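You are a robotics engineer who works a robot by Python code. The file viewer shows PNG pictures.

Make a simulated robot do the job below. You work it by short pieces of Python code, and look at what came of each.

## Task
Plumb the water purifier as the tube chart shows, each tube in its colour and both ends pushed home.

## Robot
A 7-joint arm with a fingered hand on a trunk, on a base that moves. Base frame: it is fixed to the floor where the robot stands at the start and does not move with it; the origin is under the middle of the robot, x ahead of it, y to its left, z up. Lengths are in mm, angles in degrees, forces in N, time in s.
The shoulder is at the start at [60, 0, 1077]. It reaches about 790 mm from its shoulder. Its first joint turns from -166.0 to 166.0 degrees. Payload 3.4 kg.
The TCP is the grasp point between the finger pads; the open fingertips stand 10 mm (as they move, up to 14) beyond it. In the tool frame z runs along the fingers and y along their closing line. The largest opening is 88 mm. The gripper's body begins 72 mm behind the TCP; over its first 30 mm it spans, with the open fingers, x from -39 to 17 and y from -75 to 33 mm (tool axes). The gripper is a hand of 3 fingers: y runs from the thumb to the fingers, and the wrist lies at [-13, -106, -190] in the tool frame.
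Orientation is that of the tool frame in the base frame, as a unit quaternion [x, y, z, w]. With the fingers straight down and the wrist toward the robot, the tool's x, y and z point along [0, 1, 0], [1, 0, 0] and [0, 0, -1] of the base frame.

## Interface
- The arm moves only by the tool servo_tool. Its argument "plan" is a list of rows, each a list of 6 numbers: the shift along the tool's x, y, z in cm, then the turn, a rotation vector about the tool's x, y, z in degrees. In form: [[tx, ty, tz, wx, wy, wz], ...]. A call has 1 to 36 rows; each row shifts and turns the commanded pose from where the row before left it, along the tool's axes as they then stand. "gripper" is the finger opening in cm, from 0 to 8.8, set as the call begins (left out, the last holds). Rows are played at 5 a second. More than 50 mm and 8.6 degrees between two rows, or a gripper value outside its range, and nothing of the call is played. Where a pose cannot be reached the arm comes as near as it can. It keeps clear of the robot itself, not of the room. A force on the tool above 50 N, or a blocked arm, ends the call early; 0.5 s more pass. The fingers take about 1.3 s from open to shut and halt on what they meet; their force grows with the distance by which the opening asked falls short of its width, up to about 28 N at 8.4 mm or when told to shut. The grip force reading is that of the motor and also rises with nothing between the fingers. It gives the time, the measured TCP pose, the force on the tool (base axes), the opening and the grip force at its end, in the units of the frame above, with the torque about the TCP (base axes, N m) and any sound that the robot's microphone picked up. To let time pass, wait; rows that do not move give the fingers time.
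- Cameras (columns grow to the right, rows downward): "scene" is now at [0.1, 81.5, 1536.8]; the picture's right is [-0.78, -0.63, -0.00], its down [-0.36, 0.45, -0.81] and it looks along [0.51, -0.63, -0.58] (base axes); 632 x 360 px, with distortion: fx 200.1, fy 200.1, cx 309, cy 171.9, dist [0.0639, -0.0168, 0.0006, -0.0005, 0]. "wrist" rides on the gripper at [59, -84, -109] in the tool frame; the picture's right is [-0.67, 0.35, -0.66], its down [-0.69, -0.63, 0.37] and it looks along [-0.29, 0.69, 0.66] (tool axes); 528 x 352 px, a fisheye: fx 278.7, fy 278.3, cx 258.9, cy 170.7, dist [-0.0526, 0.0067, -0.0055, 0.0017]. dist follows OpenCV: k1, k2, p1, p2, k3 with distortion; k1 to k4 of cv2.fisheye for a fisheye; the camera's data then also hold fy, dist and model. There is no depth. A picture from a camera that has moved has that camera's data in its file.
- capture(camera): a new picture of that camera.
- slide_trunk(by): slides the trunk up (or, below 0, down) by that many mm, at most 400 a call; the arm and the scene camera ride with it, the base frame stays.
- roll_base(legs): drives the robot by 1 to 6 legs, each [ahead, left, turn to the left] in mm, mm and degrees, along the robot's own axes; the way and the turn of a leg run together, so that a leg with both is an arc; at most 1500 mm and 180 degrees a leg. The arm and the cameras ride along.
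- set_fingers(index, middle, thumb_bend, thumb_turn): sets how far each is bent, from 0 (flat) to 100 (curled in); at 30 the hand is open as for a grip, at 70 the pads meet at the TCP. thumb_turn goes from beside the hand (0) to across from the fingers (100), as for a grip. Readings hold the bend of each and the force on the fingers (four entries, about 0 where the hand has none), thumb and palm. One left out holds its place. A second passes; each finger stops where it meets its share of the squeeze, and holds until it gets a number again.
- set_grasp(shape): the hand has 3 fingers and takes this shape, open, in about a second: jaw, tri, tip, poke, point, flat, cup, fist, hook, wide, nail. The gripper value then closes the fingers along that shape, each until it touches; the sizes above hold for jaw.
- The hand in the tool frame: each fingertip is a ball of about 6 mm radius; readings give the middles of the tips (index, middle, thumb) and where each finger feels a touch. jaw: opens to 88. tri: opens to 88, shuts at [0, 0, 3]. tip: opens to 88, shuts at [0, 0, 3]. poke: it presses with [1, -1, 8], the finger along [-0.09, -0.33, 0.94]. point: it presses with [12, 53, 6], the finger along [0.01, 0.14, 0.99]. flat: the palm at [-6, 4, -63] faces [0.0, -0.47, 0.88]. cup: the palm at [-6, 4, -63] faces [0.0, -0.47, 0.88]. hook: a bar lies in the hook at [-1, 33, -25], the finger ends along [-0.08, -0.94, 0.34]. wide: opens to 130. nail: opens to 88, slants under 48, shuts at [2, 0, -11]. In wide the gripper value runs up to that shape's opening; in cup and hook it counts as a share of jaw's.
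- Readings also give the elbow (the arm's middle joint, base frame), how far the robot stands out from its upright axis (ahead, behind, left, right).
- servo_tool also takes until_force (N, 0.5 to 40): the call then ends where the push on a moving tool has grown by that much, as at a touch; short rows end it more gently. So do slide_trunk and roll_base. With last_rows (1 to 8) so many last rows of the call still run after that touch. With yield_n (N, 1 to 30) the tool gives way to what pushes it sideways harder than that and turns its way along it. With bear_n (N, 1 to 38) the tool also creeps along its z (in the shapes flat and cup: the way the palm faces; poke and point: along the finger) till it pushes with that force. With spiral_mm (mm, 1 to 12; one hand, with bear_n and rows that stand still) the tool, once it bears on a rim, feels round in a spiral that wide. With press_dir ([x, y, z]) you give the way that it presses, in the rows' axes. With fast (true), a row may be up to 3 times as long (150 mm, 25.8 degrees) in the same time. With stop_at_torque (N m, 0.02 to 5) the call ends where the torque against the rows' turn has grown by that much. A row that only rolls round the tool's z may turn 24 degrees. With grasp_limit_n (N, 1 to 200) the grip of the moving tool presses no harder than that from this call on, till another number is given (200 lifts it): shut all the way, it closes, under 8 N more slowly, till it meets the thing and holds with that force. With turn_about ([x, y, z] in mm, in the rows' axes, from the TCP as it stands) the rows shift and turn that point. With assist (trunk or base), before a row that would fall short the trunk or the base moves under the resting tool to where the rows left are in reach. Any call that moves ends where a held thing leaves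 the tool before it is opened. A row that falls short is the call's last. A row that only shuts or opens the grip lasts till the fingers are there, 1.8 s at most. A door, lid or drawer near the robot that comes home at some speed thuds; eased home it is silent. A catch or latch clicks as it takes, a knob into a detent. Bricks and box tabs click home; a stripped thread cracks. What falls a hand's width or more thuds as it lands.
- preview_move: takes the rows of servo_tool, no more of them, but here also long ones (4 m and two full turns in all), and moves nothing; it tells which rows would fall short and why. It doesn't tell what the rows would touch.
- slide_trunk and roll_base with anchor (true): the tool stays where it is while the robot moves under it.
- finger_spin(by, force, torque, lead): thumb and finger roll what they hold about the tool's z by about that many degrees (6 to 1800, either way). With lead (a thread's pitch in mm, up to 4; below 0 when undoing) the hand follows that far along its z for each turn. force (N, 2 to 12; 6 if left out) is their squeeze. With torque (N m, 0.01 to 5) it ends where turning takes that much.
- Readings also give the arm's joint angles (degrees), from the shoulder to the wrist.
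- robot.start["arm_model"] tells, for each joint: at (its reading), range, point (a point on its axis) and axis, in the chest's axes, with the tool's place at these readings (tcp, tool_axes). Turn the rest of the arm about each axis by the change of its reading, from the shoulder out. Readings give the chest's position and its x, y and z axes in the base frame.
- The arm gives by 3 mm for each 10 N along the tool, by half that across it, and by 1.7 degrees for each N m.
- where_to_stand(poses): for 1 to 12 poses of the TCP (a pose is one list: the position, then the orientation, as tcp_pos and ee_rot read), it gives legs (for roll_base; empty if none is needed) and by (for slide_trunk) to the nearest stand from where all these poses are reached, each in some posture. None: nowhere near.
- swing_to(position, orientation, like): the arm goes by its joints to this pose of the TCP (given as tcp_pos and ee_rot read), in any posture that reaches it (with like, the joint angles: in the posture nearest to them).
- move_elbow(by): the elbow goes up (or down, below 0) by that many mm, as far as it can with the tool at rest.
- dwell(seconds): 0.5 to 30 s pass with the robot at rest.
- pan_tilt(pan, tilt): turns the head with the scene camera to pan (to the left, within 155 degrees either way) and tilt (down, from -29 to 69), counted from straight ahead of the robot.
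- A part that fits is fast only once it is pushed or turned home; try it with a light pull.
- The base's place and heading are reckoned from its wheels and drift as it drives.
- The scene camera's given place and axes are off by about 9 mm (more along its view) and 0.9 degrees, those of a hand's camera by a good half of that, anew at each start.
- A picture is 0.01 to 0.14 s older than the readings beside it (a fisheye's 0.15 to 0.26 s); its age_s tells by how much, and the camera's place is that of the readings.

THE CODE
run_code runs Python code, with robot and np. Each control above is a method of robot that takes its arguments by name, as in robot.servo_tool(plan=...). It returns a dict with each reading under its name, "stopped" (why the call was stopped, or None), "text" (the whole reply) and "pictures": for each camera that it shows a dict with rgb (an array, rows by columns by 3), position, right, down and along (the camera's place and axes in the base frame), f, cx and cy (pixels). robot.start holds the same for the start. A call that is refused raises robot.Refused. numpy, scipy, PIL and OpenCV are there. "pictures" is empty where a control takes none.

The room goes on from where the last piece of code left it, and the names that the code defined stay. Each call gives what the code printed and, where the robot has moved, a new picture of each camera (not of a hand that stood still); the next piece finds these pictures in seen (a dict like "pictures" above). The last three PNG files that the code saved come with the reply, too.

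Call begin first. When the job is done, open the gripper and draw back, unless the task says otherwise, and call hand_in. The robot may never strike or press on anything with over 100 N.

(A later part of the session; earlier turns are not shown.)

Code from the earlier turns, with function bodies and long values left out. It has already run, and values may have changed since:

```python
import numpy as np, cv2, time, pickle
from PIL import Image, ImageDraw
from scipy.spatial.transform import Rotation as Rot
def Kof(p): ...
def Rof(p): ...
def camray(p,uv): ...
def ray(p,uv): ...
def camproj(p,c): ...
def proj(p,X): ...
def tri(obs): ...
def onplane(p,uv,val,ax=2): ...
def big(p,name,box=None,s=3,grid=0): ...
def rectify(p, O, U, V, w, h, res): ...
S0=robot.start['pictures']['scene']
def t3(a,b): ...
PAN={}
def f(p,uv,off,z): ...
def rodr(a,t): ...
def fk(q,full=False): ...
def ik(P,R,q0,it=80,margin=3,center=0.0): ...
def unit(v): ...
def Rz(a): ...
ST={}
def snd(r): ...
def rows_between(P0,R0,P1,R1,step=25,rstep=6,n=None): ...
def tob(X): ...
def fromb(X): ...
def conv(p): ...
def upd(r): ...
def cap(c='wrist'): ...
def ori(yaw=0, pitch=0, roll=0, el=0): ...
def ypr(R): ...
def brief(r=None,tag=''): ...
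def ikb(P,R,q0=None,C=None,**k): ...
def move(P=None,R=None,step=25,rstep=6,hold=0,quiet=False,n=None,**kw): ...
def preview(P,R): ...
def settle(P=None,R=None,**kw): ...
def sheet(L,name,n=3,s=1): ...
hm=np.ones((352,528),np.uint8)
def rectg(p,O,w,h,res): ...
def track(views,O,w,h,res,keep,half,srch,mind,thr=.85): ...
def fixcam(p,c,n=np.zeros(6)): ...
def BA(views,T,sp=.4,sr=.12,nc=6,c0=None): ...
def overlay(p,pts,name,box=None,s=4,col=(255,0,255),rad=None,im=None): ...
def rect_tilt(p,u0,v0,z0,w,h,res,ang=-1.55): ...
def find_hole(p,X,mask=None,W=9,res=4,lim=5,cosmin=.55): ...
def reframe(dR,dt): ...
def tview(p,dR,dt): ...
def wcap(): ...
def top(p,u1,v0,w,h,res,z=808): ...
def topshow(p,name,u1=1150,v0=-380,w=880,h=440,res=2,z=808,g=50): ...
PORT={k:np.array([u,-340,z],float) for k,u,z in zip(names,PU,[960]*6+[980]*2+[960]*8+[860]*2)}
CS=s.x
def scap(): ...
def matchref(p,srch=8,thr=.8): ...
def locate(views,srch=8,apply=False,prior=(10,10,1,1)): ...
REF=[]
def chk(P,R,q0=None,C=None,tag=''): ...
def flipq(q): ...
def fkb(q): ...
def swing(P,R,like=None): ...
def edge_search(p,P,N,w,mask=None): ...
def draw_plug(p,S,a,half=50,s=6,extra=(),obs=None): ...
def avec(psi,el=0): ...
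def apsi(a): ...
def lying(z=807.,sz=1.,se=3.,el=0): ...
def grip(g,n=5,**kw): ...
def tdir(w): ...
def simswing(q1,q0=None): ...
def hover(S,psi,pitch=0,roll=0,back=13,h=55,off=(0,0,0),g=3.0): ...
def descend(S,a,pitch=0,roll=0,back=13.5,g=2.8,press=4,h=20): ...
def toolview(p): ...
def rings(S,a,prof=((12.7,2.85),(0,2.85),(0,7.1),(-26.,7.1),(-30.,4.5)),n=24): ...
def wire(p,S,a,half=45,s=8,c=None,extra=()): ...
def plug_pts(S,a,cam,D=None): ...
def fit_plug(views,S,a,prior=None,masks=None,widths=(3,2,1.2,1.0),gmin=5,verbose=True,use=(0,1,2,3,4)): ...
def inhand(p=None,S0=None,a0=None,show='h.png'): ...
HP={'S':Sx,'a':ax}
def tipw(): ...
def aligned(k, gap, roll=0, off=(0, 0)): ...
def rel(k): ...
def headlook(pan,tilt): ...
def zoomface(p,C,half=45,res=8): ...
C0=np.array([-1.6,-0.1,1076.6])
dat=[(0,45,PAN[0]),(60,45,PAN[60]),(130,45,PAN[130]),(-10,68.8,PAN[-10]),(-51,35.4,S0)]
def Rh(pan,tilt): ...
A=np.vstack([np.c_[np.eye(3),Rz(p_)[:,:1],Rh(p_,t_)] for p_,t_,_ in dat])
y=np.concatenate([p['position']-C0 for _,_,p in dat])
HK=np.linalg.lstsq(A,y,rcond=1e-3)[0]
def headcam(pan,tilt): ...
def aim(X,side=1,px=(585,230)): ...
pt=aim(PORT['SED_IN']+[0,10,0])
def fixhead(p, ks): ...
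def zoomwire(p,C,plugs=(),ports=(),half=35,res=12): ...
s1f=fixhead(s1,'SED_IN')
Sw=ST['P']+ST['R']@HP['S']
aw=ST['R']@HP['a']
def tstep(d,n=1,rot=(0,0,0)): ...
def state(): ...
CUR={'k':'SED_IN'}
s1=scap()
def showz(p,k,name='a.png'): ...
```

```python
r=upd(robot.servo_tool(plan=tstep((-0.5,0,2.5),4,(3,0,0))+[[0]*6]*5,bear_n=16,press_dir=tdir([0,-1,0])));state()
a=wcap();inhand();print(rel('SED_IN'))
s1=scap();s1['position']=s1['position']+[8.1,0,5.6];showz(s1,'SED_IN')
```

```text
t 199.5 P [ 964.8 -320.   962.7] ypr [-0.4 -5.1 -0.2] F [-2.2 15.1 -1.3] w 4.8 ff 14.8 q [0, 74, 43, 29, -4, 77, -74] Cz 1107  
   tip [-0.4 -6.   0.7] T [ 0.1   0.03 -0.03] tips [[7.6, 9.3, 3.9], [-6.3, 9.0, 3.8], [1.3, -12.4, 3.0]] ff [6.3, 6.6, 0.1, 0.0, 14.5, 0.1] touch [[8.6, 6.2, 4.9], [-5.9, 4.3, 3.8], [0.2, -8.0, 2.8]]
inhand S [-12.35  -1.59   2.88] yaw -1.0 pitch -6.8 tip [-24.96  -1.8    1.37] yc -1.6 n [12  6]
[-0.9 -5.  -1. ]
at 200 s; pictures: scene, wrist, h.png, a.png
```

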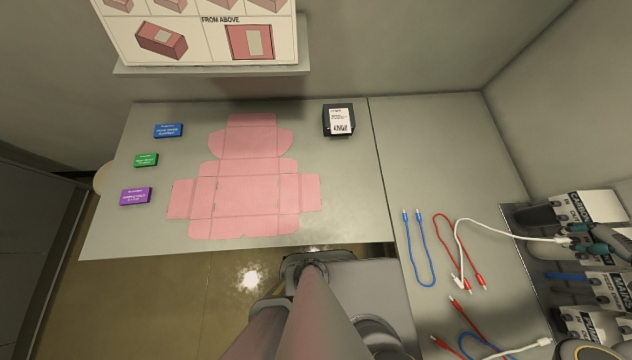

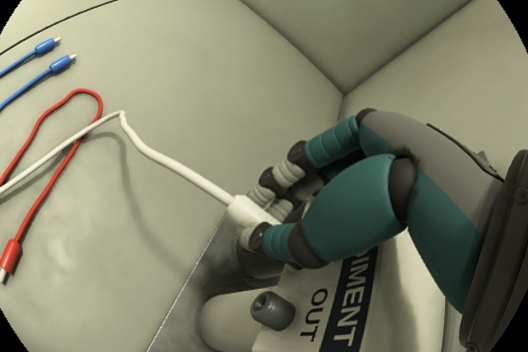

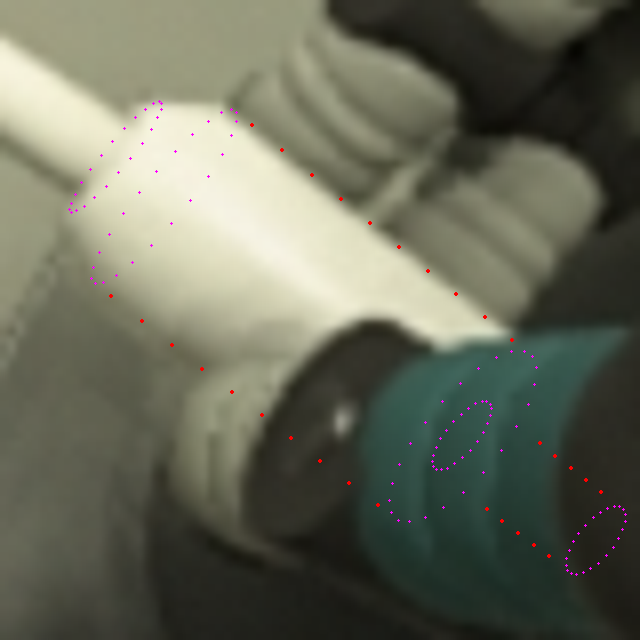

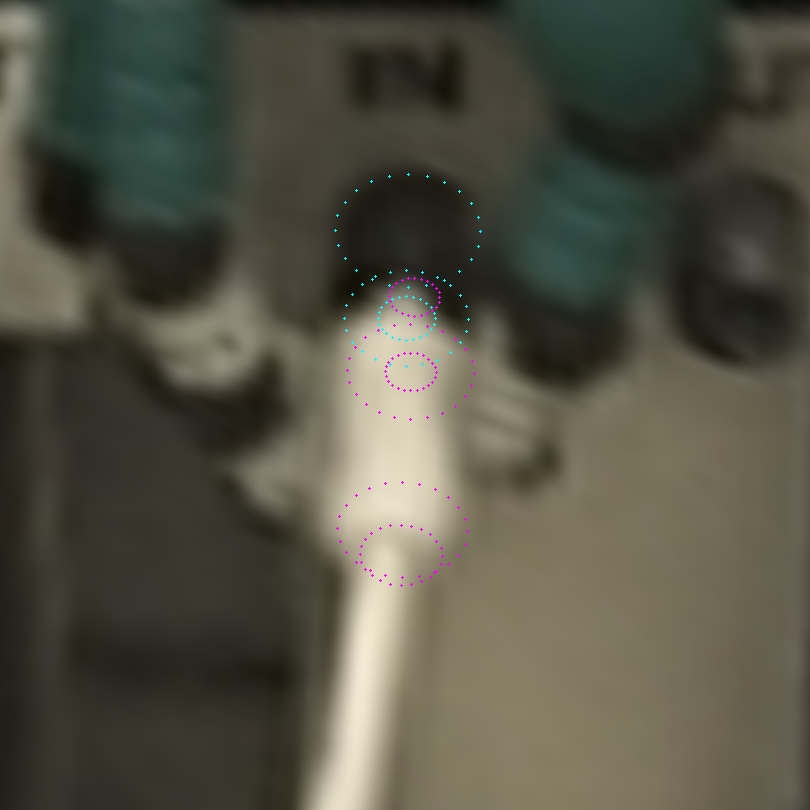

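```python
h=find_hole(a,PORT['SED_OUT'],mask=np.ones_like(hm),cosmin=.2);print(h and h[1]-PORT['SED_OUT'])
locate([a])
im=big(a,'a.png',(200,180,400,352),7);d=ImageDraw.Draw(im)
for k in['SED_IN','SED_OUT']:
    for r_ in rings(PORT[k],np.array([0,-1.,0]),((0,3.2),(0,7),(15.6,8.3)),n=40):
        for u in (proj(a,r_)+.5-[200,180])*7:d.ellipse([u[0]-1,u[1]-1,u[0]+1,u[1]+1],fill=(0,255,255))
for r_ in rings(ST['P']+ST['R']@HP['S'],ST['R']@HP['a']):
    for u in (proj(a,r_)+.5-[200,180])*7:d.ellipse([u[0]-1,u[1]-1,u[0]+1,u[1]+1],fill=(255,0,255))
im.save('a.png')
```

```text
[ 2.6   0.   -0.88]
too few
at 200 s; pictures: a.png
```

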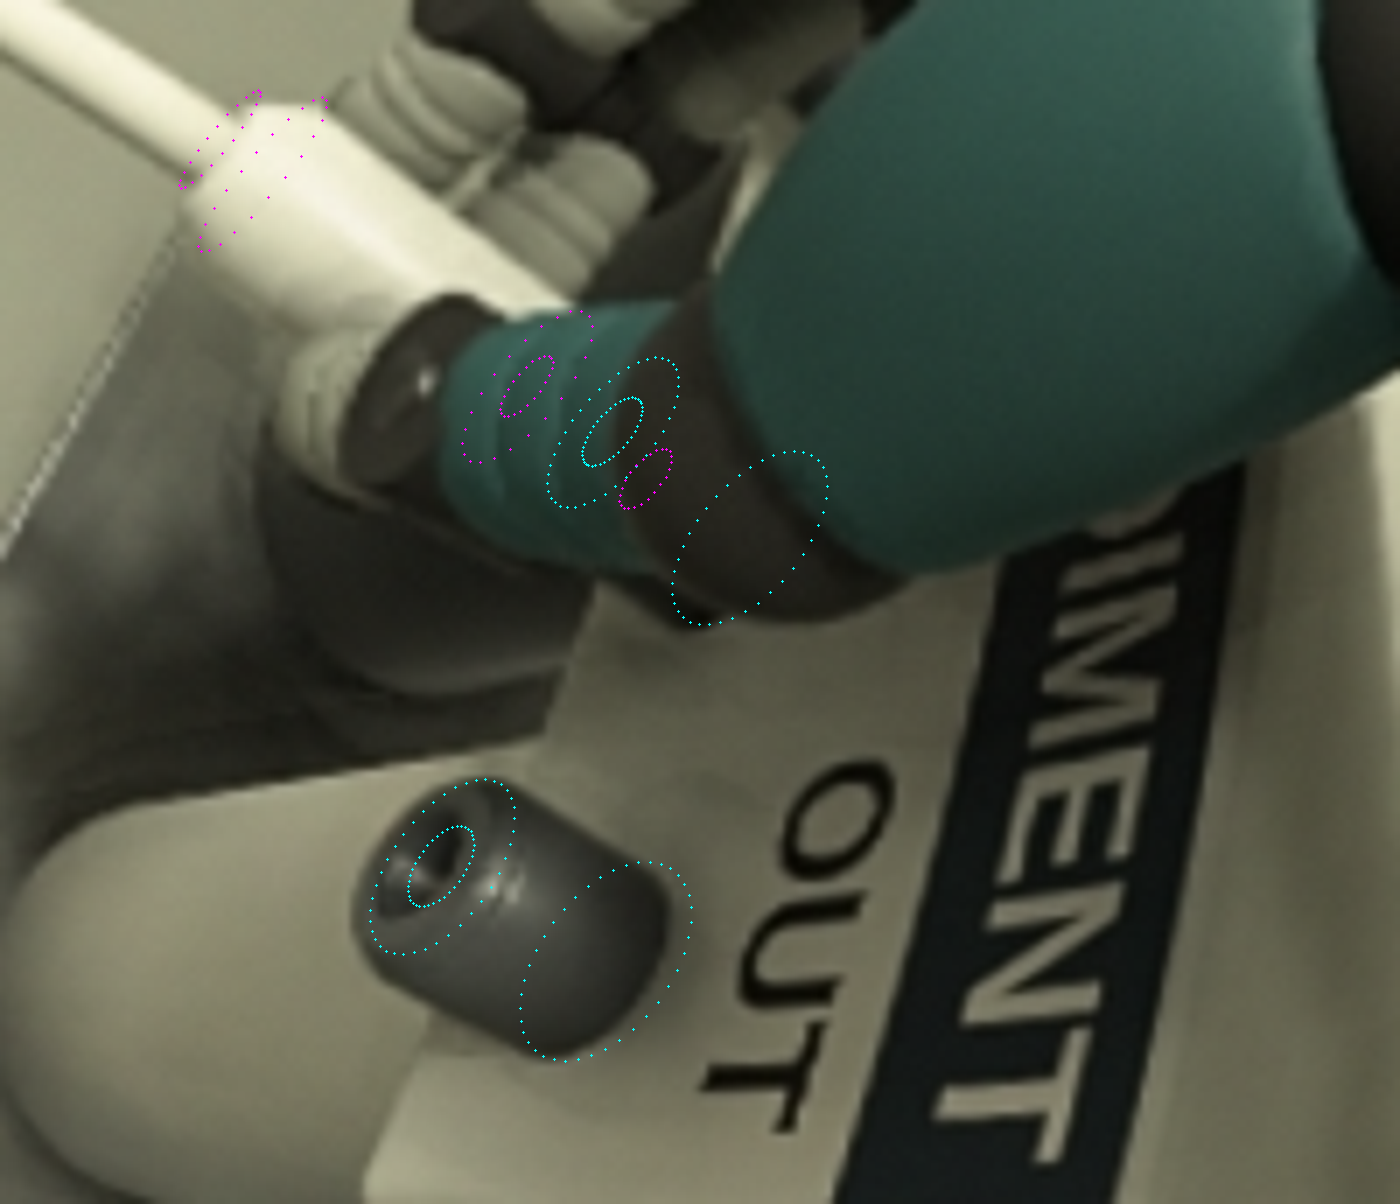

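```python
r=upd(robot.servo_tool(plan=tstep((-1.0,0,0),2)+[[0]*6]*6,bear_n=22,gripper=0,grasp_limit_n=24,press_dir=tdir([0,-1,0])));state();print(r['text'][-300:])
a=wcap();inhand();print(rel('SED_IN'))
s1=scap();s1['position']=s1['position']+[8.1,0,5.6];showz(s1,'SED_IN')
```

```text
t 201.3 P [ 966.4 -324.   962.9] ypr [-0.  -5.1 -0.3] F [ 1.8 16.1  0.5] w 6.9 ff 23.8 q [-3, 78, 43, 18, -4, 82, -74] Cz 1107  ['out of reach, approached as far as the arm can: row 8 (row 8: the arm is stretched; short by 0.0 mm and 0.0 degrees)']
   tip [ 0.9 -9.  -0.8] T [ 0.09 -0.01  0.2 ] tips [[0.9, 10.2, 4.4], [-10.5, 9.4, 4.8], [2.9, -11.4, 3.1]] ff [12.7, 9.5, 0.0, 0.0, 23.3, 0.1] touch [[1.0, 7.2, 4.8], [-10.0, 5.6, 2.3], [3.2, -8.0, 2.6]]
of: [0.0, 0.0]
trunk travel left (down, up): [-581.0, 9.0]
robot x, y, heading: [785.0, 166.5, -97.1]
stands out: [665.0, 262.0, 276.0, 263.0]
chest position: [785.1, 168.5, 1106.9]
chest axes: [[-0.1251, -0.9921, 0.002], [0.9921, -0.1251, -0.001], [0.0012, 0.0018, 1.0]]
head pan, tilt: [86.1, 68.0]
inhand S [-11.16  -0.64   3.65] yaw -1.4 pitch -2.7 tip [-23.85  -0.94   3.05] yc -0.8 n [13  6]
[ 1.8 -7.8 -2.3]
at 202 s; pictures: scene, wrist, h.png, a.png
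```

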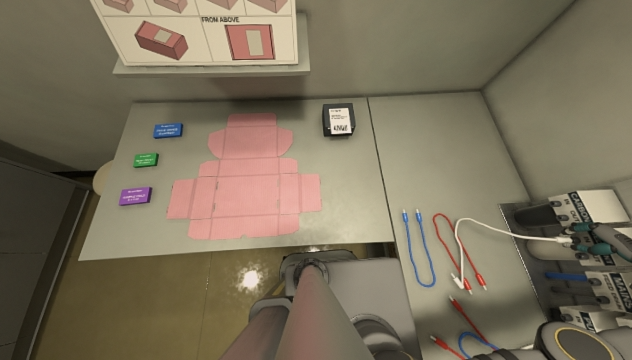

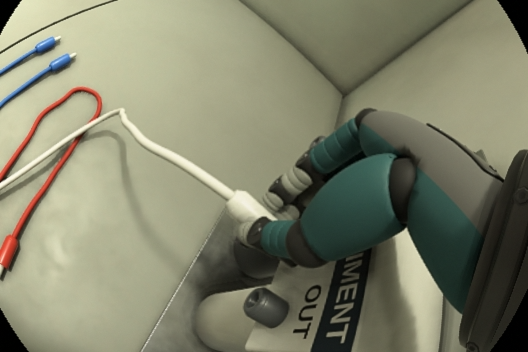

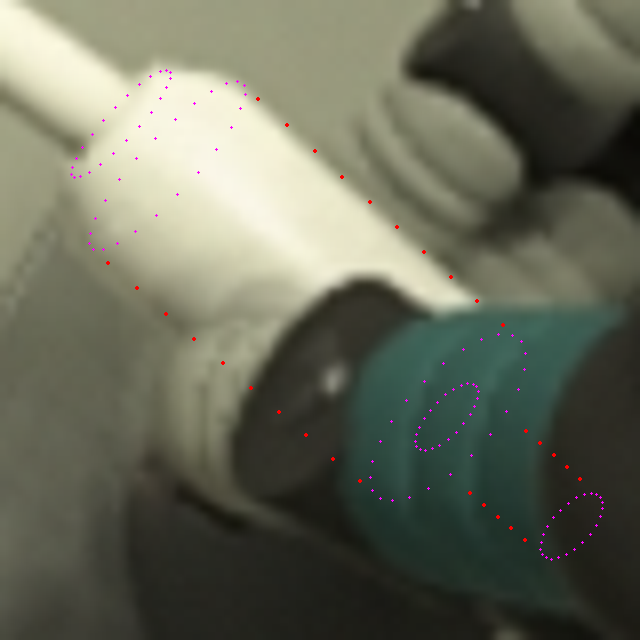

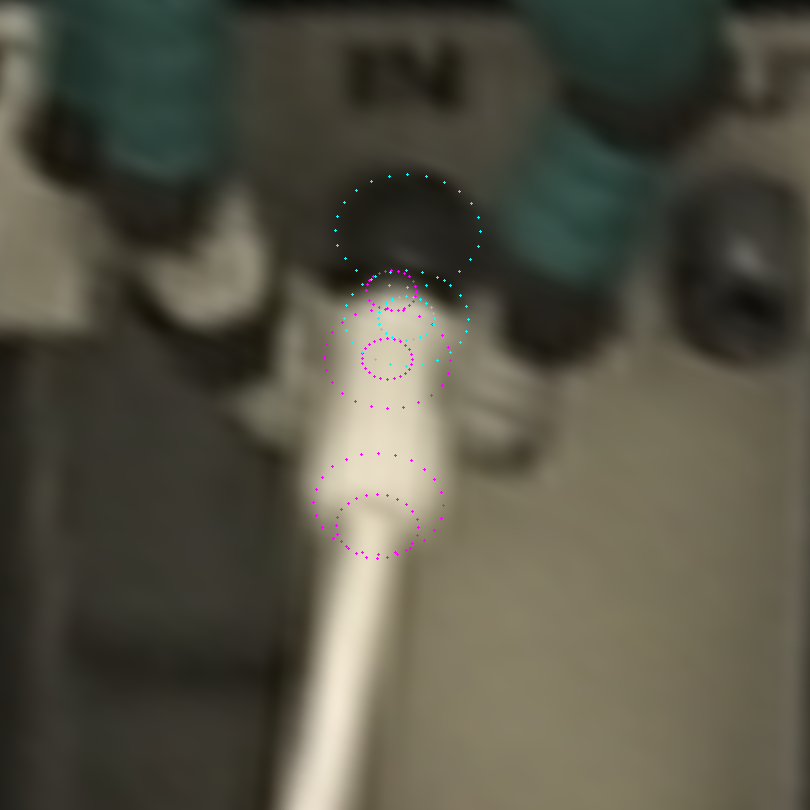

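```python
r=upd(robot.servo_tool(plan=tstep((-1.5,0,0.5),3,(-4,0,0))+[[0]*6]*6,bear_n=22,press_dir=tdir([0,-1,0])));state();print(r['text'][-200:])
a=wcap();inhand();print(rel('SED_IN'))
s1=scap();s1['position']=s1['position']+[8.1,0,5.6];showz(s1,'SED_IN')
```

```text
t 203.6 P [ 964.  -327.4  961.8] ypr [ 0.4 -1.5  0. ] F [ 3.2 21.2 -2.5] w 7.5 ff 24.2 q [2, 72, 43, 32, -4, 73, -76] Cz 1108  
   tip [ -0.5 -11.4  -2. ] T [0.12 0.01 0.26] tips [[0.9, 10.2, 4.4], [-12.2, 8.1, 3.2], [6.0, -10.0, 2.0]] ff [14.0, 13.0, 0.0, 0.1, 24.5, 0.1] touch [[0.7, 6.6, 2.7], [-12.0, 6.6, 3.0], [5.5, -6.3, 1.7]]
stands out: [657.0, 262.0, 276.0, 263.0]
chest position: [785.8, 168.6, 1107.6]
chest axes: [[-0.1251, -0.9921, 0.0023], [0.9921, -0.1251, -0.0013], [0.0016, 0.0021, 1.0]]
head pan, tilt: [86.1, 68.0]
inhand S [-11.17  -0.26   2.38] yaw -0.4 pitch -0.3 tip [-23.87  -0.34   2.31] yc -0.4 n [12  3]
[  0.1 -11.5  -1.3]
at 204 s; pictures: scene, wrist, h.png, a.png
```

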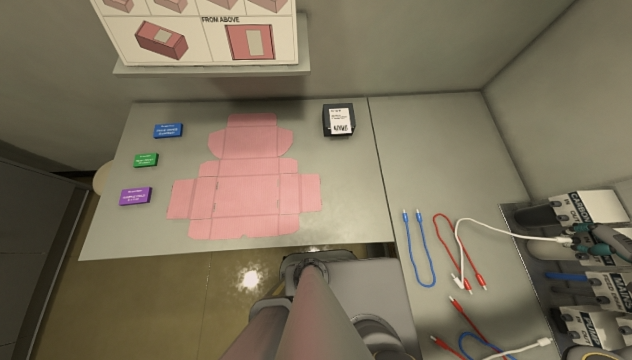

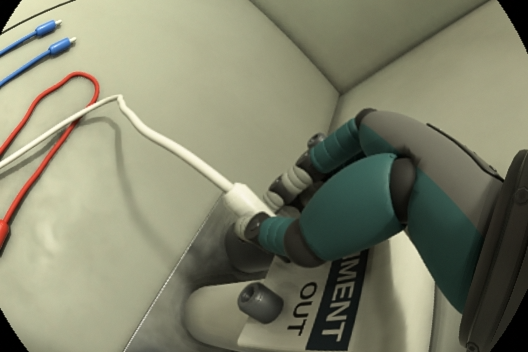

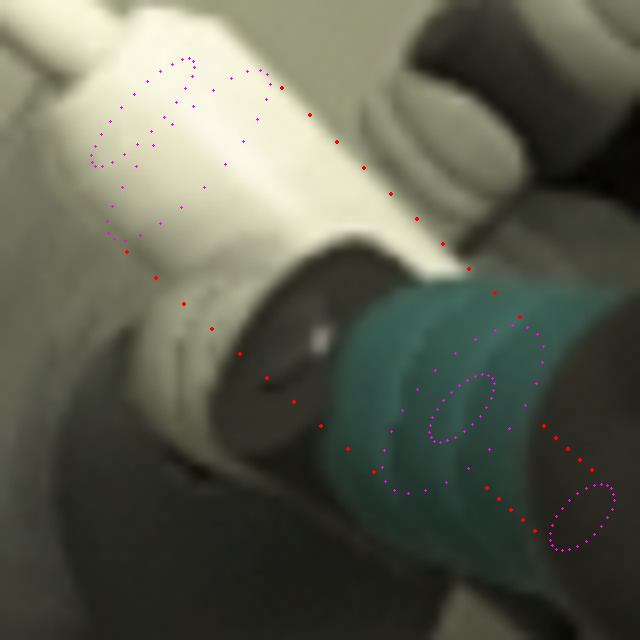

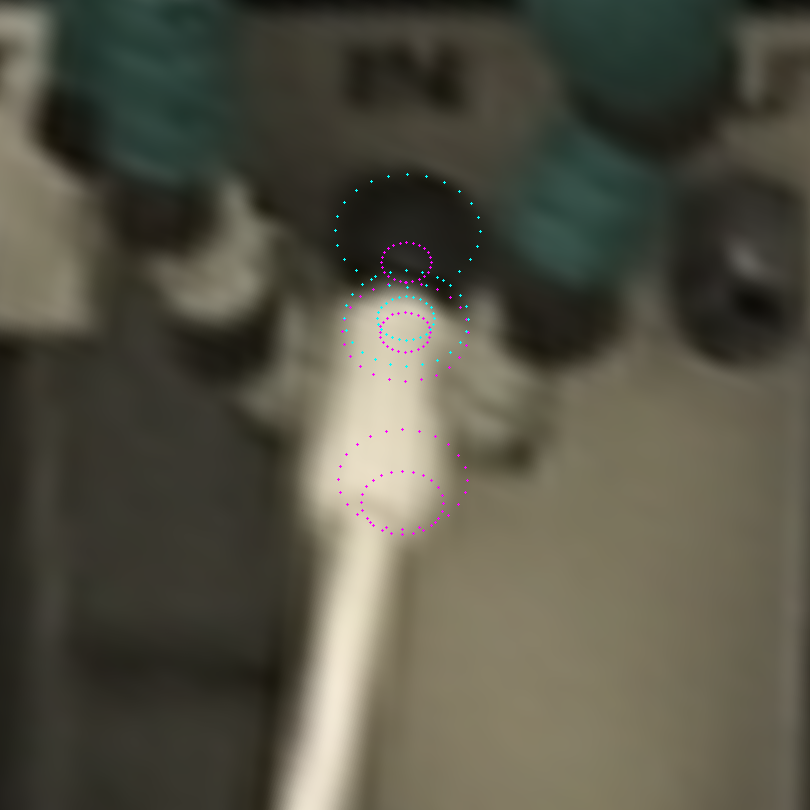

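```python
r=upd(robot.servo_tool(plan=tstep((0,3.0,0),2)+[[0]*6]*2));state()
r=upd(robot.servo_tool(plan=[[0]*6]*4,gripper=2.6));state()
a=wcap();s1=scap();s1['position']=s1['position']+[8.1,0,5.6]
def portview(p,k,depth=None,name='a.png',half=60,s=8,others=()):
    c=proj(p,PORT[k]+[0,12,0]);box=(int(c[0]-half),int(c[1]-half),int(c[0]+half),int(c[1]+half))
    im=Image.fromarray(p['rgb']).crop(box).resize((2*half*s,2*half*s),Image.BICUBIC);d=ImageDraw.Draw(im)
    def dots(R_,col):
        for r_ in R_:
            for u in (proj(p,r_)+.5-box[:2])*s:d.ellipse([u[0]-1,u[1]-1,u[0]+1,u[1]+1],fill=col)
    av=np.array([0,-1.,0])
    for kk in (k,)+tuple(others):dots(rings(PORT[kk],av,((-1.5,7.3),(15.,8.3)),n=30),(0,255,255))
    if depth is not None:dots(rings(PORT[k]+av*(depth-12.7),av,((0,7.1),(-26.,7.1),(-30.,4.5))),(255,0,255))
    if name:im.save(name)
    return np.array(im)
portview(a,'SED_IN',7,half=90,s=6,others=['SED_OUT']);big(zoomwire(s1,PORT['SED_IN']+[0,15,0],[(PORT['SED_IN']+[0,5.7,0],np.array([0,-1.,0]))],['SED_IN'],half=45,res=9),'b.png',s=1)
```

```text
t 204.4 P [ 963.3 -326.2  962.8] ypr [ 0.1 -1.5  0.1] F [ 2.8 10.8 -3.2] w 7.6 ff 24.1 q [3, 71, 43, 36, -4, 72, -76] Cz 1109  
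   tip [ -0.7 -10.3  -0.2] T [0.13 0.04 0.24] tips [[0.9, 10.2, 4.4], [-13.1, 8.7, 4.3], [6.0, -10.0, 2.0]] ff [14.2, 12.7, 0.0, 0.0, 23.7, 0.0] touch [[0.8, 7.6, 3.0], [-13.0, 6.6, 2.9], [5.2, -7.6, 1.9]]
 t 207.1 P [ 964.  -326.6  962.2] ypr [ 0.8 -1.8  0.3] F [-0.3  0.2  0.1] w 25.8 ff 0.2 q [3, 71, 43, 36, -4, 72, -76] Cz 1108  
   tip [  0.2 -10.7  -0.9] T [-0.01 -0.   -0.03] tips [[6.7, 18.8, 3.9], [-7.7, 18.4, 2.4], [0.7, -19.9, 2.2]] ff [0.1, 0.1, 0.0, 0.0, 0.0, 0.0] touch None
at 207 s; pictures: scene, wrist, a.png, b.png
```

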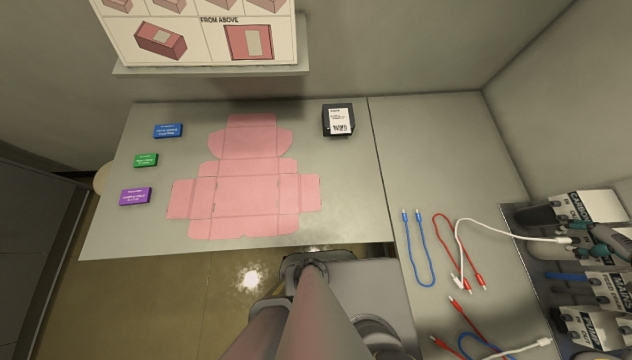

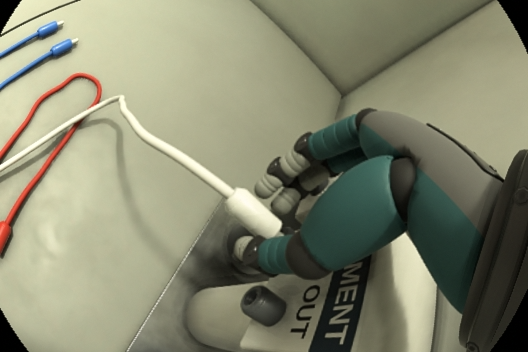

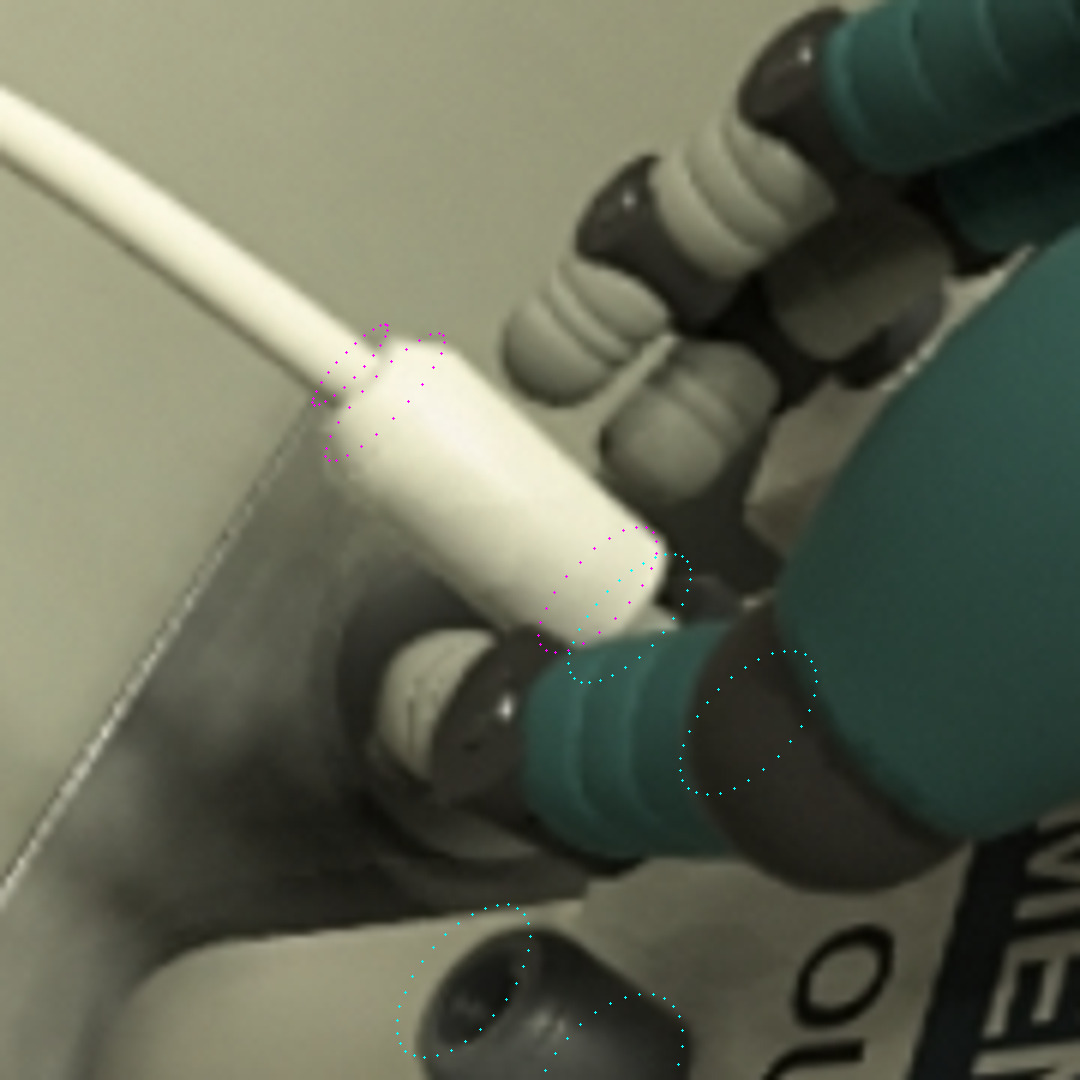

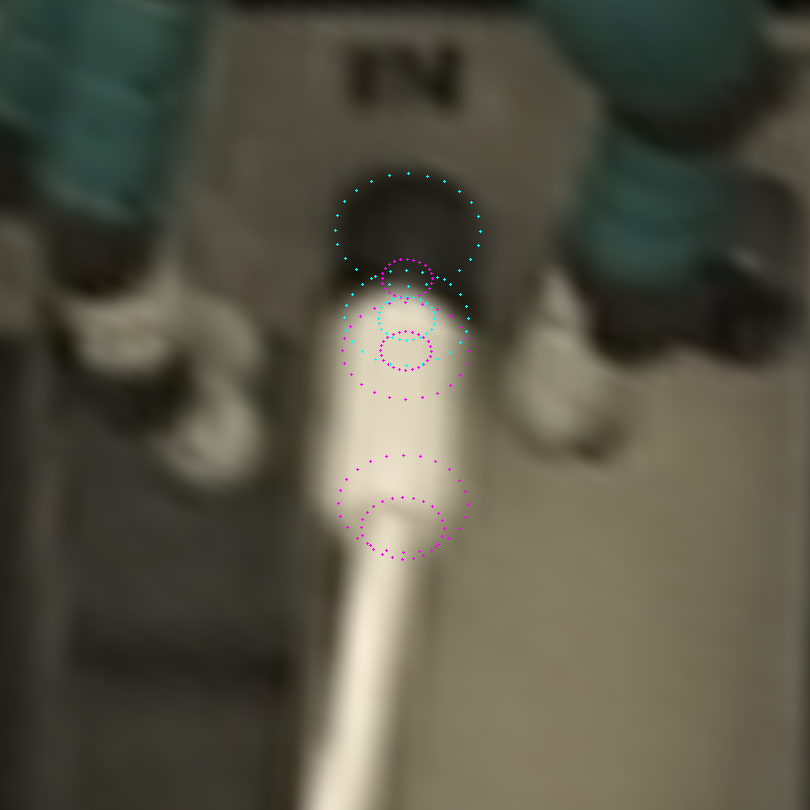

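```python
move(ST['P']+[0,12,35],ori(0),step=10)
settle((915,-275,1005),ori(-25,10,0));a=wcap()
settle((890,-270,985),ori(-45,0,-10));b=wcap()
locate([a,b])
sheet([portview(p,'SED_IN',7,None,half=60,s=7,others=['SED_OUT']) for p in(a,b)],'a.png',n=2)
```

```text
err 5.8 2.0 t 208.4 P [ 960.9 -319.5  997.6] ypr [-1.6  1.2 -0.4] F [-0.3  0.8  0.2] w 25.8 ff 0.1 q [8, 61, 44, 49, -3, 65, -74] Cz 1108  
 t 210.9 P [ 914.7 -274.6 1004.7] ypr [-24.9   9.7  -0.3] F [ 0.1 -0.1  0.3] w 25.8 ff 0.0 q [26, 33, 46, 96, 4, 29, -61] Cz 1108  
 t 213.3 P [ 891.7 -270.3  985.4] ypr [-45.   -0.2 -10.1] F [-0.2 -0.3 -0.3] w 25.8 ff 0.1 q [40, 35, 54, 108, 16, 13, -59] Cz 1108  
locate [13, 27] z [ 0.15  0.33 -0.74  0.03] sd [1.25 0.59 0.4  0.12] at tcp [ 0.48  0.44 -0.74] med 0.27
at 213 s; pictures: scene, wrist, a.png
```

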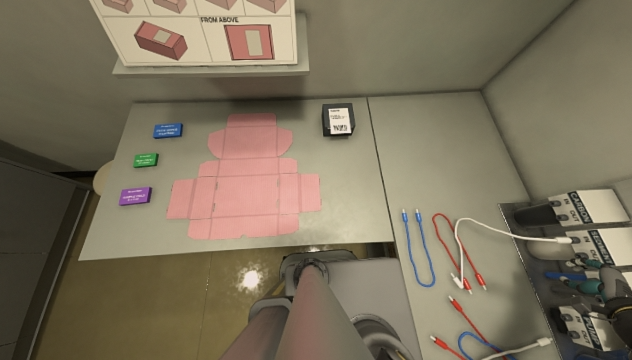

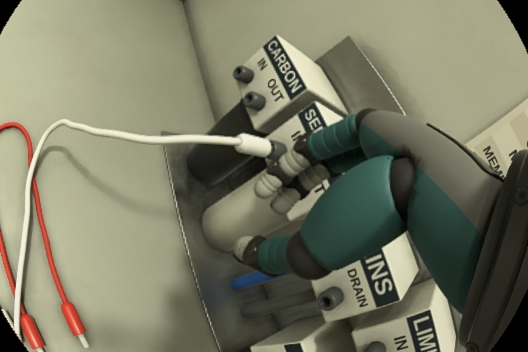

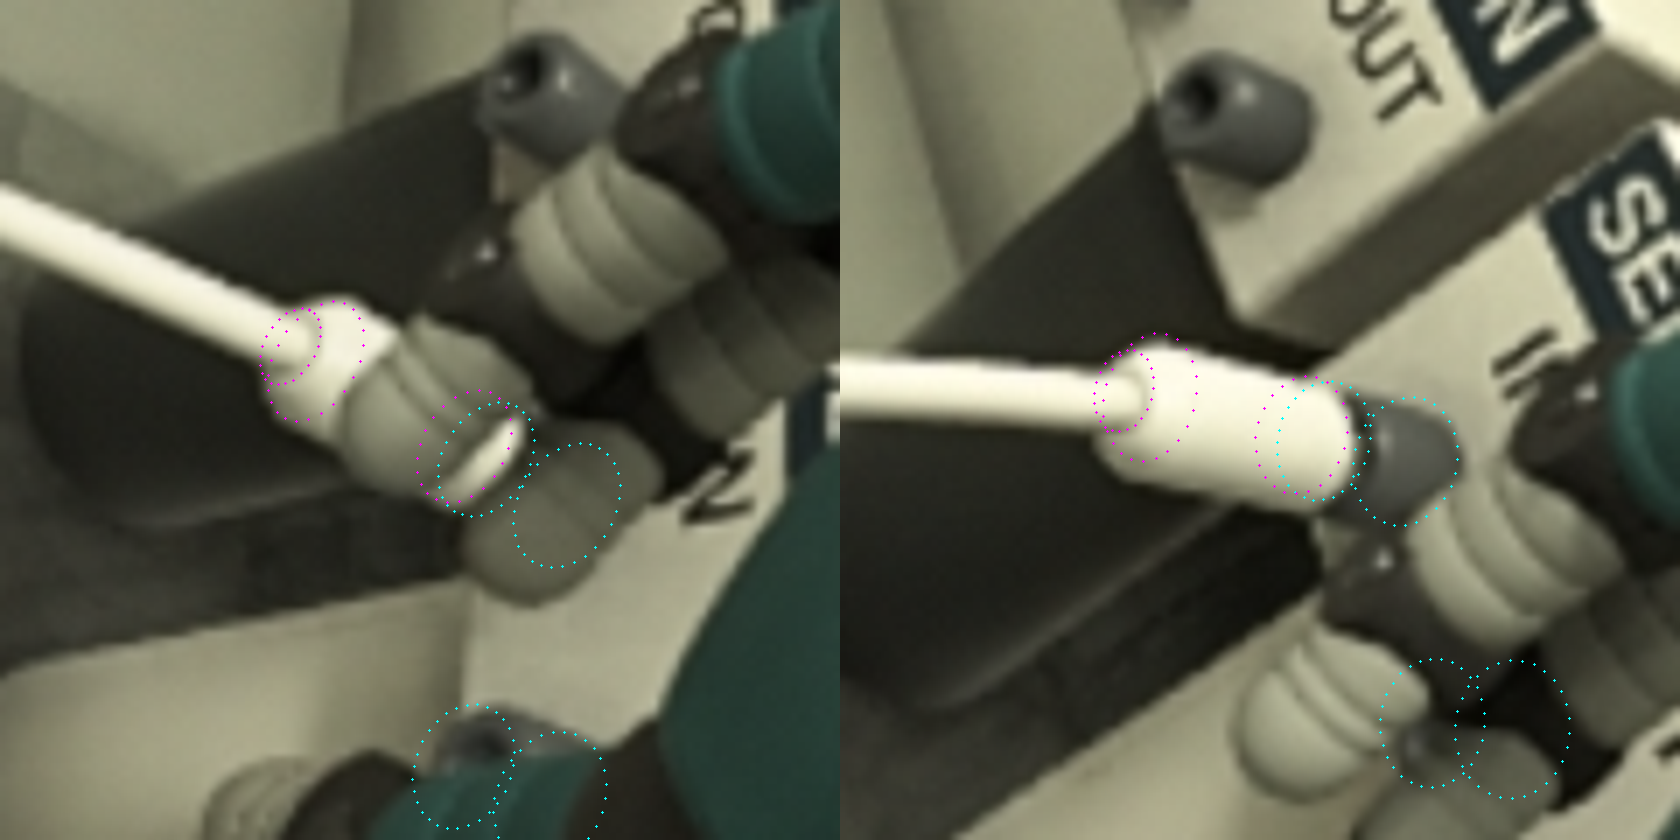

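```python
def regrip(k,depth,pitch=4,roll=0,Sx=(-14.5,-1.7,0.5),gl=14):
    R=ori(0,pitch,roll);a_t=R.T@np.array([0,-1.,0]);C_t=np.array([0,Sx[1],Sx[2]]);S_t=C_t-a_t*Sx[0]
    Sw=PORT[k]+[0,12.7-depth,0];P=Sw-R@S_t
    settle(P+R@np.array([6,0,-28]),R,gripper=2.8);settle(P,R,step=6)
    HP['S']=ST['R'].T@(Sw-ST['P']);HP['a']=a_t
    r=upd(robot.servo_tool(plan=[[0]*6]*4,gripper=0,grasp_limit_n=gl));state()
move((950,-295,1005),ori(-5,4,0),quiet=True)
regrip('SED_IN',7.5)
a=wcap();inhand();print(rel('SED_IN'))
for f in(10,16):
    r=upd(robot.servo_tool(plan=[[0]*6]*6,bear_n=f,press_dir=tdir([0,-1,0])));state()
    a=wcap();inhand();print(rel('SED_IN'))
```

```text
t 217.1 P [ 966.9 -312.8  989.8] ypr [0.2 3.9 0.2] F [ 0.4 -0.4  0.3] w 27.1 ff 0.1 q [10, 59, 46, 56, -4, 60, -76] Cz 1108  
 t 219.0 P [ 965.  -320.1  959.9] ypr [-0.2  3.8  0.1] F [-0.1  0.5 -0.8] w 27.1 ff 0.1 q [10, 63, 45, 54, -5, 58, -77] Cz 1108  
 t 221.3 P [ 965.1 -319.7  960. ] ypr [-0.4  3.8  0.1] F [-1.  -1.  -0.3] w 7.1 ff 13.5 q [10, 63, 45, 55, -5, 58, -77] Cz 1108  
   tip [-0.1 -7.2  0.1] T [ 0.02 -0.01  0.01] tips [[8.5, 7.9, 4.0], [-8.4, 8.5, 2.6], [0.2, -13.7, 2.8]] ff [7.1, 5.0, 0.0, 0.0, 13.3, 0.0] touch [[8.0, 5.4, 1.9], [-7.6, 6.1, 2.0], [0.2, -10.7, 0.5]]
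inhand S [-13.23  -2.81   0.13] yaw 0.5 pitch 2.8 tip [-25.92  -2.7    0.76] yc -2.8 n [11  6]
[-1.5 -5.9  0.9]
 t 223.2 P [ 966.2 -321.9  959.8] ypr [-0.   3.3  0.1] F [-0.9  9.8 -0.7] w 8.0 ff 13.7 q [8, 65, 45, 52, -5, 60, -77] Cz 1108  
   tip [-0.2 -8.1  0.4] T [-0.02 -0.    0.01] tips [[7.0, 8.1, 4.7], [-7.1, 9.5, 3.5], [1.8, -12.9, 2.1]] ff [7.5, 4.9, 0.0, 0.0, 14.7, 0.1] touch [[7.0, 4.7, 2.6], [-6.9, 5.8, 1.8], [1.1, -8.8, 0.7]]
inhand S [-12.98  -2.33   1.74] yaw -0.7 pitch 6.6 tip [-25.6   -2.48   3.2 ] yc -2.0 n [11  6]
[-0.  -7.9 -2. ]
 t 224.6 P [ 966.8 -323.5  960.1] ypr [0.  3.3 0.1] F [-1.9 15.4  0.7] w 8.0 ff 14.1 q [8, 65, 45, 50, -5, 61, -77] Cz 1108  
   tip [ 0.7 -9.6 -1.7] T [0.02 0.   0.01] tips [[7.0, 8.1, 4.7], [-8.0, 7.9, 2.6], [1.8, -12.9, 2.1]] ff [7.1, 4.6, 0.0, 0.0, 14.0, 0.1] touch [[6.8, 4.7, 2.3], [-6.9, 4.8, 2.1], [1.8, -8.8, 1.3]]
inhand S [-11.7   -2.4    1.06] yaw -0.3 pitch 7.6 tip [-24.29  -2.46   2.75] yc -2.5 n [13  6]
[ 0.7 -8.2 -1.4]
at 225 s; pictures: scene, wrist, h.png
```

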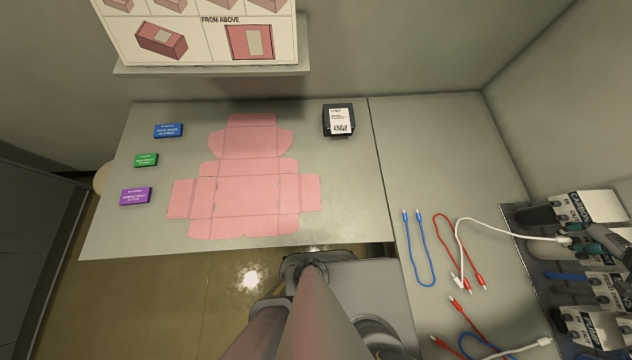

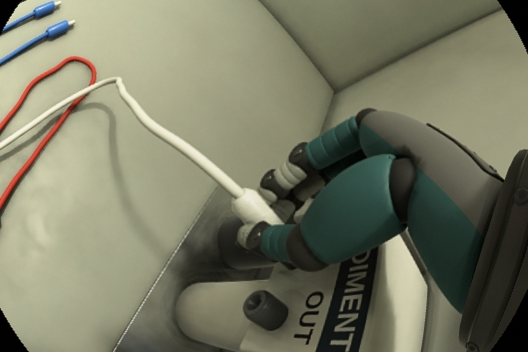

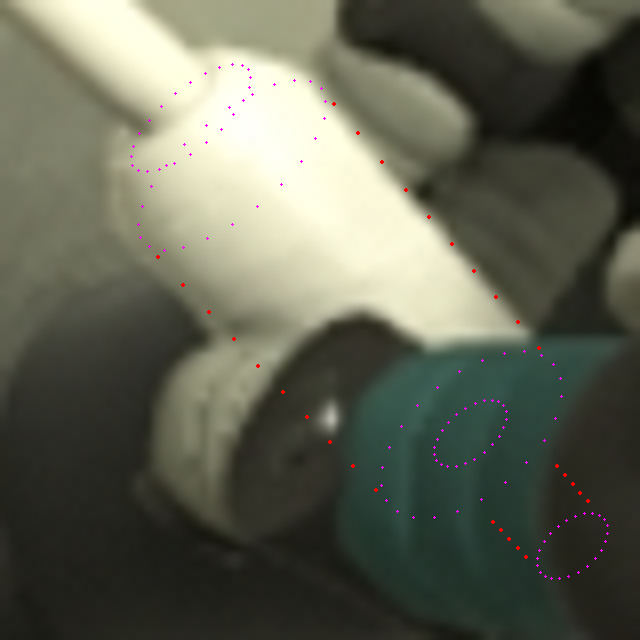

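```python
r=upd(robot.servo_tool(plan=tstep((-0.8,0,0),2)+[[0]*6]*4,bear_n=22,grasp_limit_n=18,press_dir=tdir([0,-1,0])));state();print([k for k in r if k not in robot.start])
a=wcap();inhand();inhand();print(rel('SED_IN'))
```

```text
t 226.2 P [ 965.  -328.7  960. ] ypr [0.1 3.3 0.2] F [-1.3 15.  -0.1] w 7.0 ff 17.9 q [7, 67, 44, 46, -5, 63, -78] Cz 1108  ['heard: snap']
   tip [ -1.1 -13.4  -1.4] T [-0.01  0.06  0.06] tips [[7.0, 8.1, 4.7], [-8.0, 7.9, 2.6], [2.7, -12.9, 2.9]] ff [8.2, 7.4, 0.0, 0.1, 16.9, 0.0] touch [[7.4, 4.8, 2.1], [-8.2, 5.2, 1.4], [3.0, -8.7, 1.0]]
['mean force', 'touch', "joints allow a turn about the tool's z of", 'heard']
inhand S [-10.31  -2.36   0.51] yaw -0.1 pitch 6.5 tip [-22.93  -2.38   1.96] yc -2.5 n [13  6]
inhand S [-10.09  -2.52   0.29] yaw 0.1 pitch 6.5 tip [-22.71  -2.5    1.73] yc -2.5 n [14  6]
[ -1.2 -11.7  -0.5]
at 226 s; pictures: scene, wrist, h.png
```

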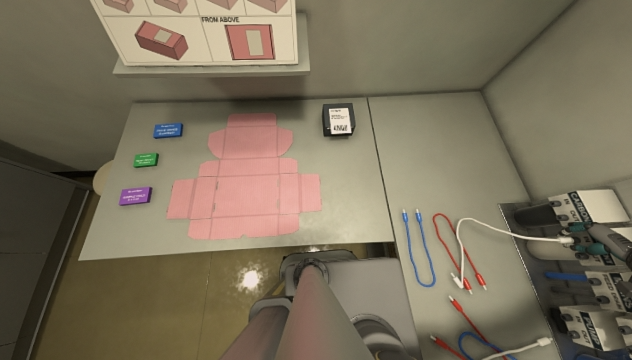

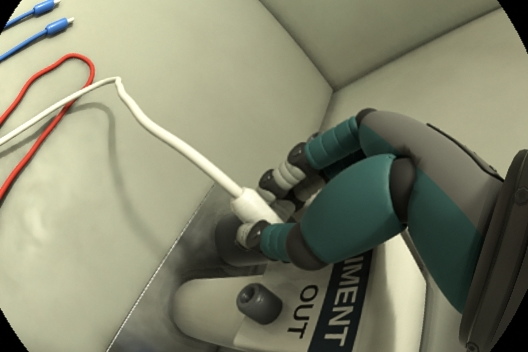

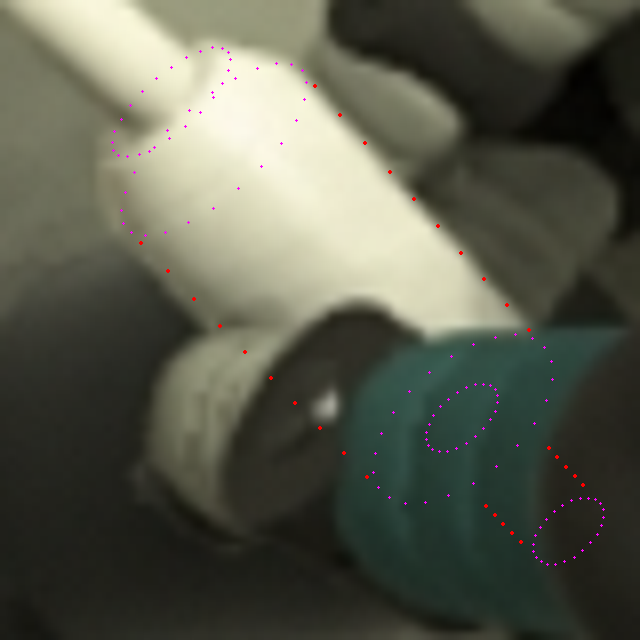

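```python
r=upd(robot.servo_tool(plan=[[0]*6]*3,bear_n=21,press_dir=tdir([0,-1,0])));state()
r=upd(robot.servo_tool(plan=tstep((0,3.5,0),2)+[[0]*6]*2));state()
r=upd(robot.servo_tool(plan=[[0]*6]*5,bear_n=4,press_dir=tdir([0,1,0])));state()
r=upd(robot.servo_tool(plan=[[0]*6]*3,gripper=2.6));state()
move(ST['P']+[0,12,35],ori(0,4),step=10,hold=1)
settle((890,-275,1000),ori(-25,10,0));a=wcap()
sheet([portview(p,'SED_IN',11.5,None,half=60,s=7,others=['SED_OUT']) for p in(a,)],'a.png',n=1)
s1=headlook(0,45)
```

```text
t 227.4 P [ 965.6 -331.9  960.2] ypr [ 0.1  3.6 -0.2] F [-2.5 15.1 -0.4] w 6.6 ff 17.8 q [6, 67, 44, 45, -5, 63, -78] Cz 1108  
   tip [ -0.6 -15.   -0.2] T [0.02 0.02 0.05] tips [[7.0, 8.1, 4.7], [-6.8, 6.8, 3.2], [5.8, -12.1, 3.3]] ff [8.7, 6.7, 0.0, 0.0, 16.6, 0.0] touch [[7.1, 5.0, 2.2], [-6.5, 5.1, 1.3], [6.4, -8.7, 1.3]]
 t 228.3 P [ 965.7 -331.   960.1] ypr [-0.   3.8 -0. ] F [-1.9  9.2  0.2] w 6.5 ff 18.3 q [7, 66, 44, 47, -5, 62, -78] Cz 1106  
   tip [ -0.6 -14.1  -0.2] T [0.02 0.05 0.02] tips [[7.0, 8.1, 4.7], [-5.2, 7.4, 3.1], [4.9, -12.2, 1.9]] ff [8.7, 7.6, 0.0, 0.0, 16.7, 0.0] touch [[7.5, 4.4, 1.8], [-7.5, 4.8, 2.2], [5.5, -8.9, 1.4]]
 t 229.5 P [ 964.7 -329.5  959.8] ypr [-0.4  4.1 -0.1] F [-0.1 -5.8 -0.2] w 5.9 ff 18.2 q [9, 65, 45, 51, -5, 59, -78] Cz 1107  
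   tip [ -1.6 -12.6  -0.4] T [-0.01  0.01 -0.01] tips [[8.6, 6.8, 3.6], [-6.5, 8.2, 3.1], [3.7, -12.1, 1.6]] ff [9.3, 8.5, 0.1, 0.0, 17.5, 0.0] touch [[7.1, 4.7, 2.3], [-6.7, 5.8, 1.4], [3.6, -9.3, 1.0]]
 t 232.0 P [ 964.6 -329.4  960. ] ypr [-0.4  4.1 -0.1] F [ 0.6 -0.   0.4] w 26.9 ff 0.0 q [8, 65, 45, 51, -5, 60, -78] Cz 1108  
   tip [ -1.7 -12.5  -0.2] T [ 0.01  0.   -0.01] tips [[6.9, 18.7, 3.5], [-6.8, 18.5, 3.5], [1.1, -19.9, 1.8]] ff [0.0, 0.0, 0.1, 0.0, 0.0, 0.0] touch None
err 4.1 0.4 t 233.5 P [ 963.3 -313.8  996.5] ypr [ 0.2  3.7 -0.1] F [-0.5  1.   0. ] w 26.9 ff 0.0 q [10, 59, 46, 55, -4, 61, -76] Cz 1108  
 t 235.4 P [ 890.  -275.1 1000.3] ypr [-25.   10.2  -0. ] F [-0.4 -0.5  0.5] w 26.9 ff 0.2 q [30, 34, 47, 98, 4, 29, -65] Cz 1108
at 237 s; pictures: scene, wrist, a.png
```

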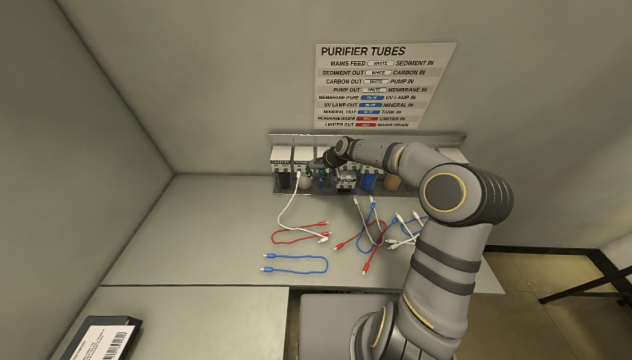

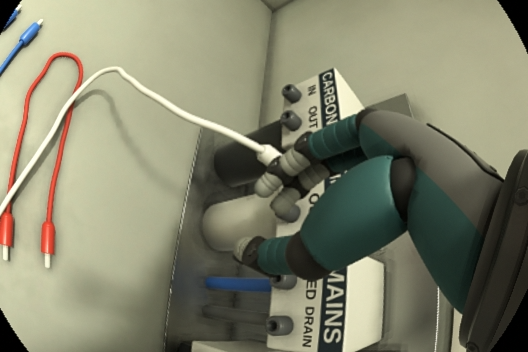

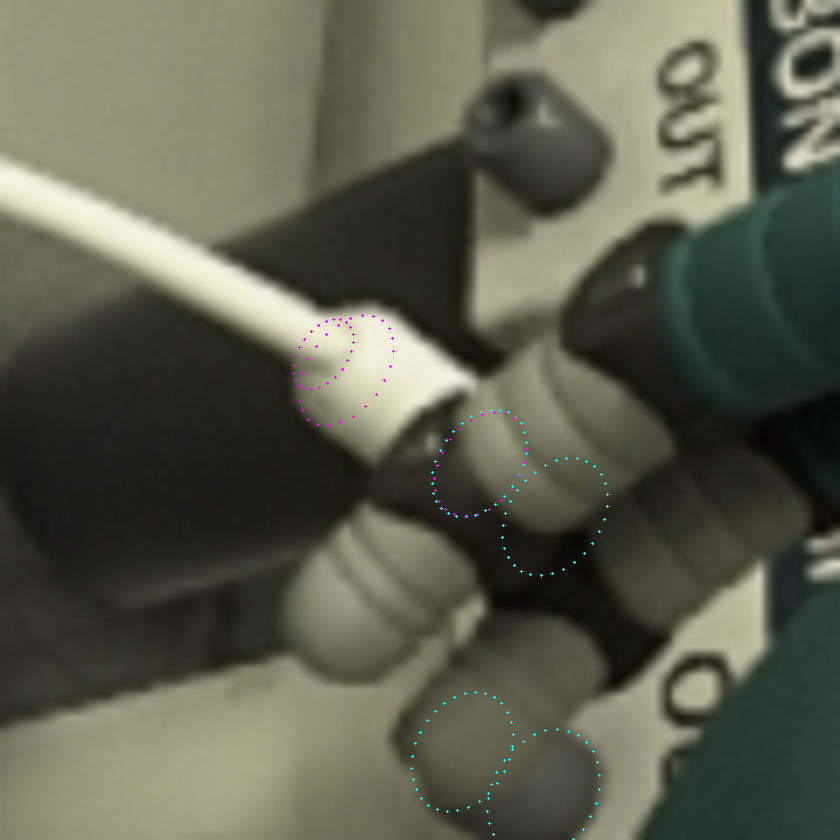

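```python
settle((810,-200,950),ori(-10,10,15));a=wcap()
settle((800,-150,900),ori(10,0,15));b=wcap()
topshow(a,'a.png',1100,-280,350,280,4);topshow(b,'b.png',1100,-280,350,280,4)
```

```text
t 240.5 P [ 810.  -200.5  950.2] ypr [-10.1  10.1  15.2] F [0.5 0.5 0.4] w 26.9 ff 0.0 q [40, 28, 48, 112, -2, 35, -80] Cz 1108  
 t 242.9 P [ 800.9 -149.8  899.4] ypr [10.2 -0.1 14.7] F [-0.4 -0.9 -0.1] w 26.9 ff 0.1 q [42, 38, 48, 112, -7, 44, -93] Cz 1108
at 243 s; pictures: scene, wrist, a.png, b.png
```

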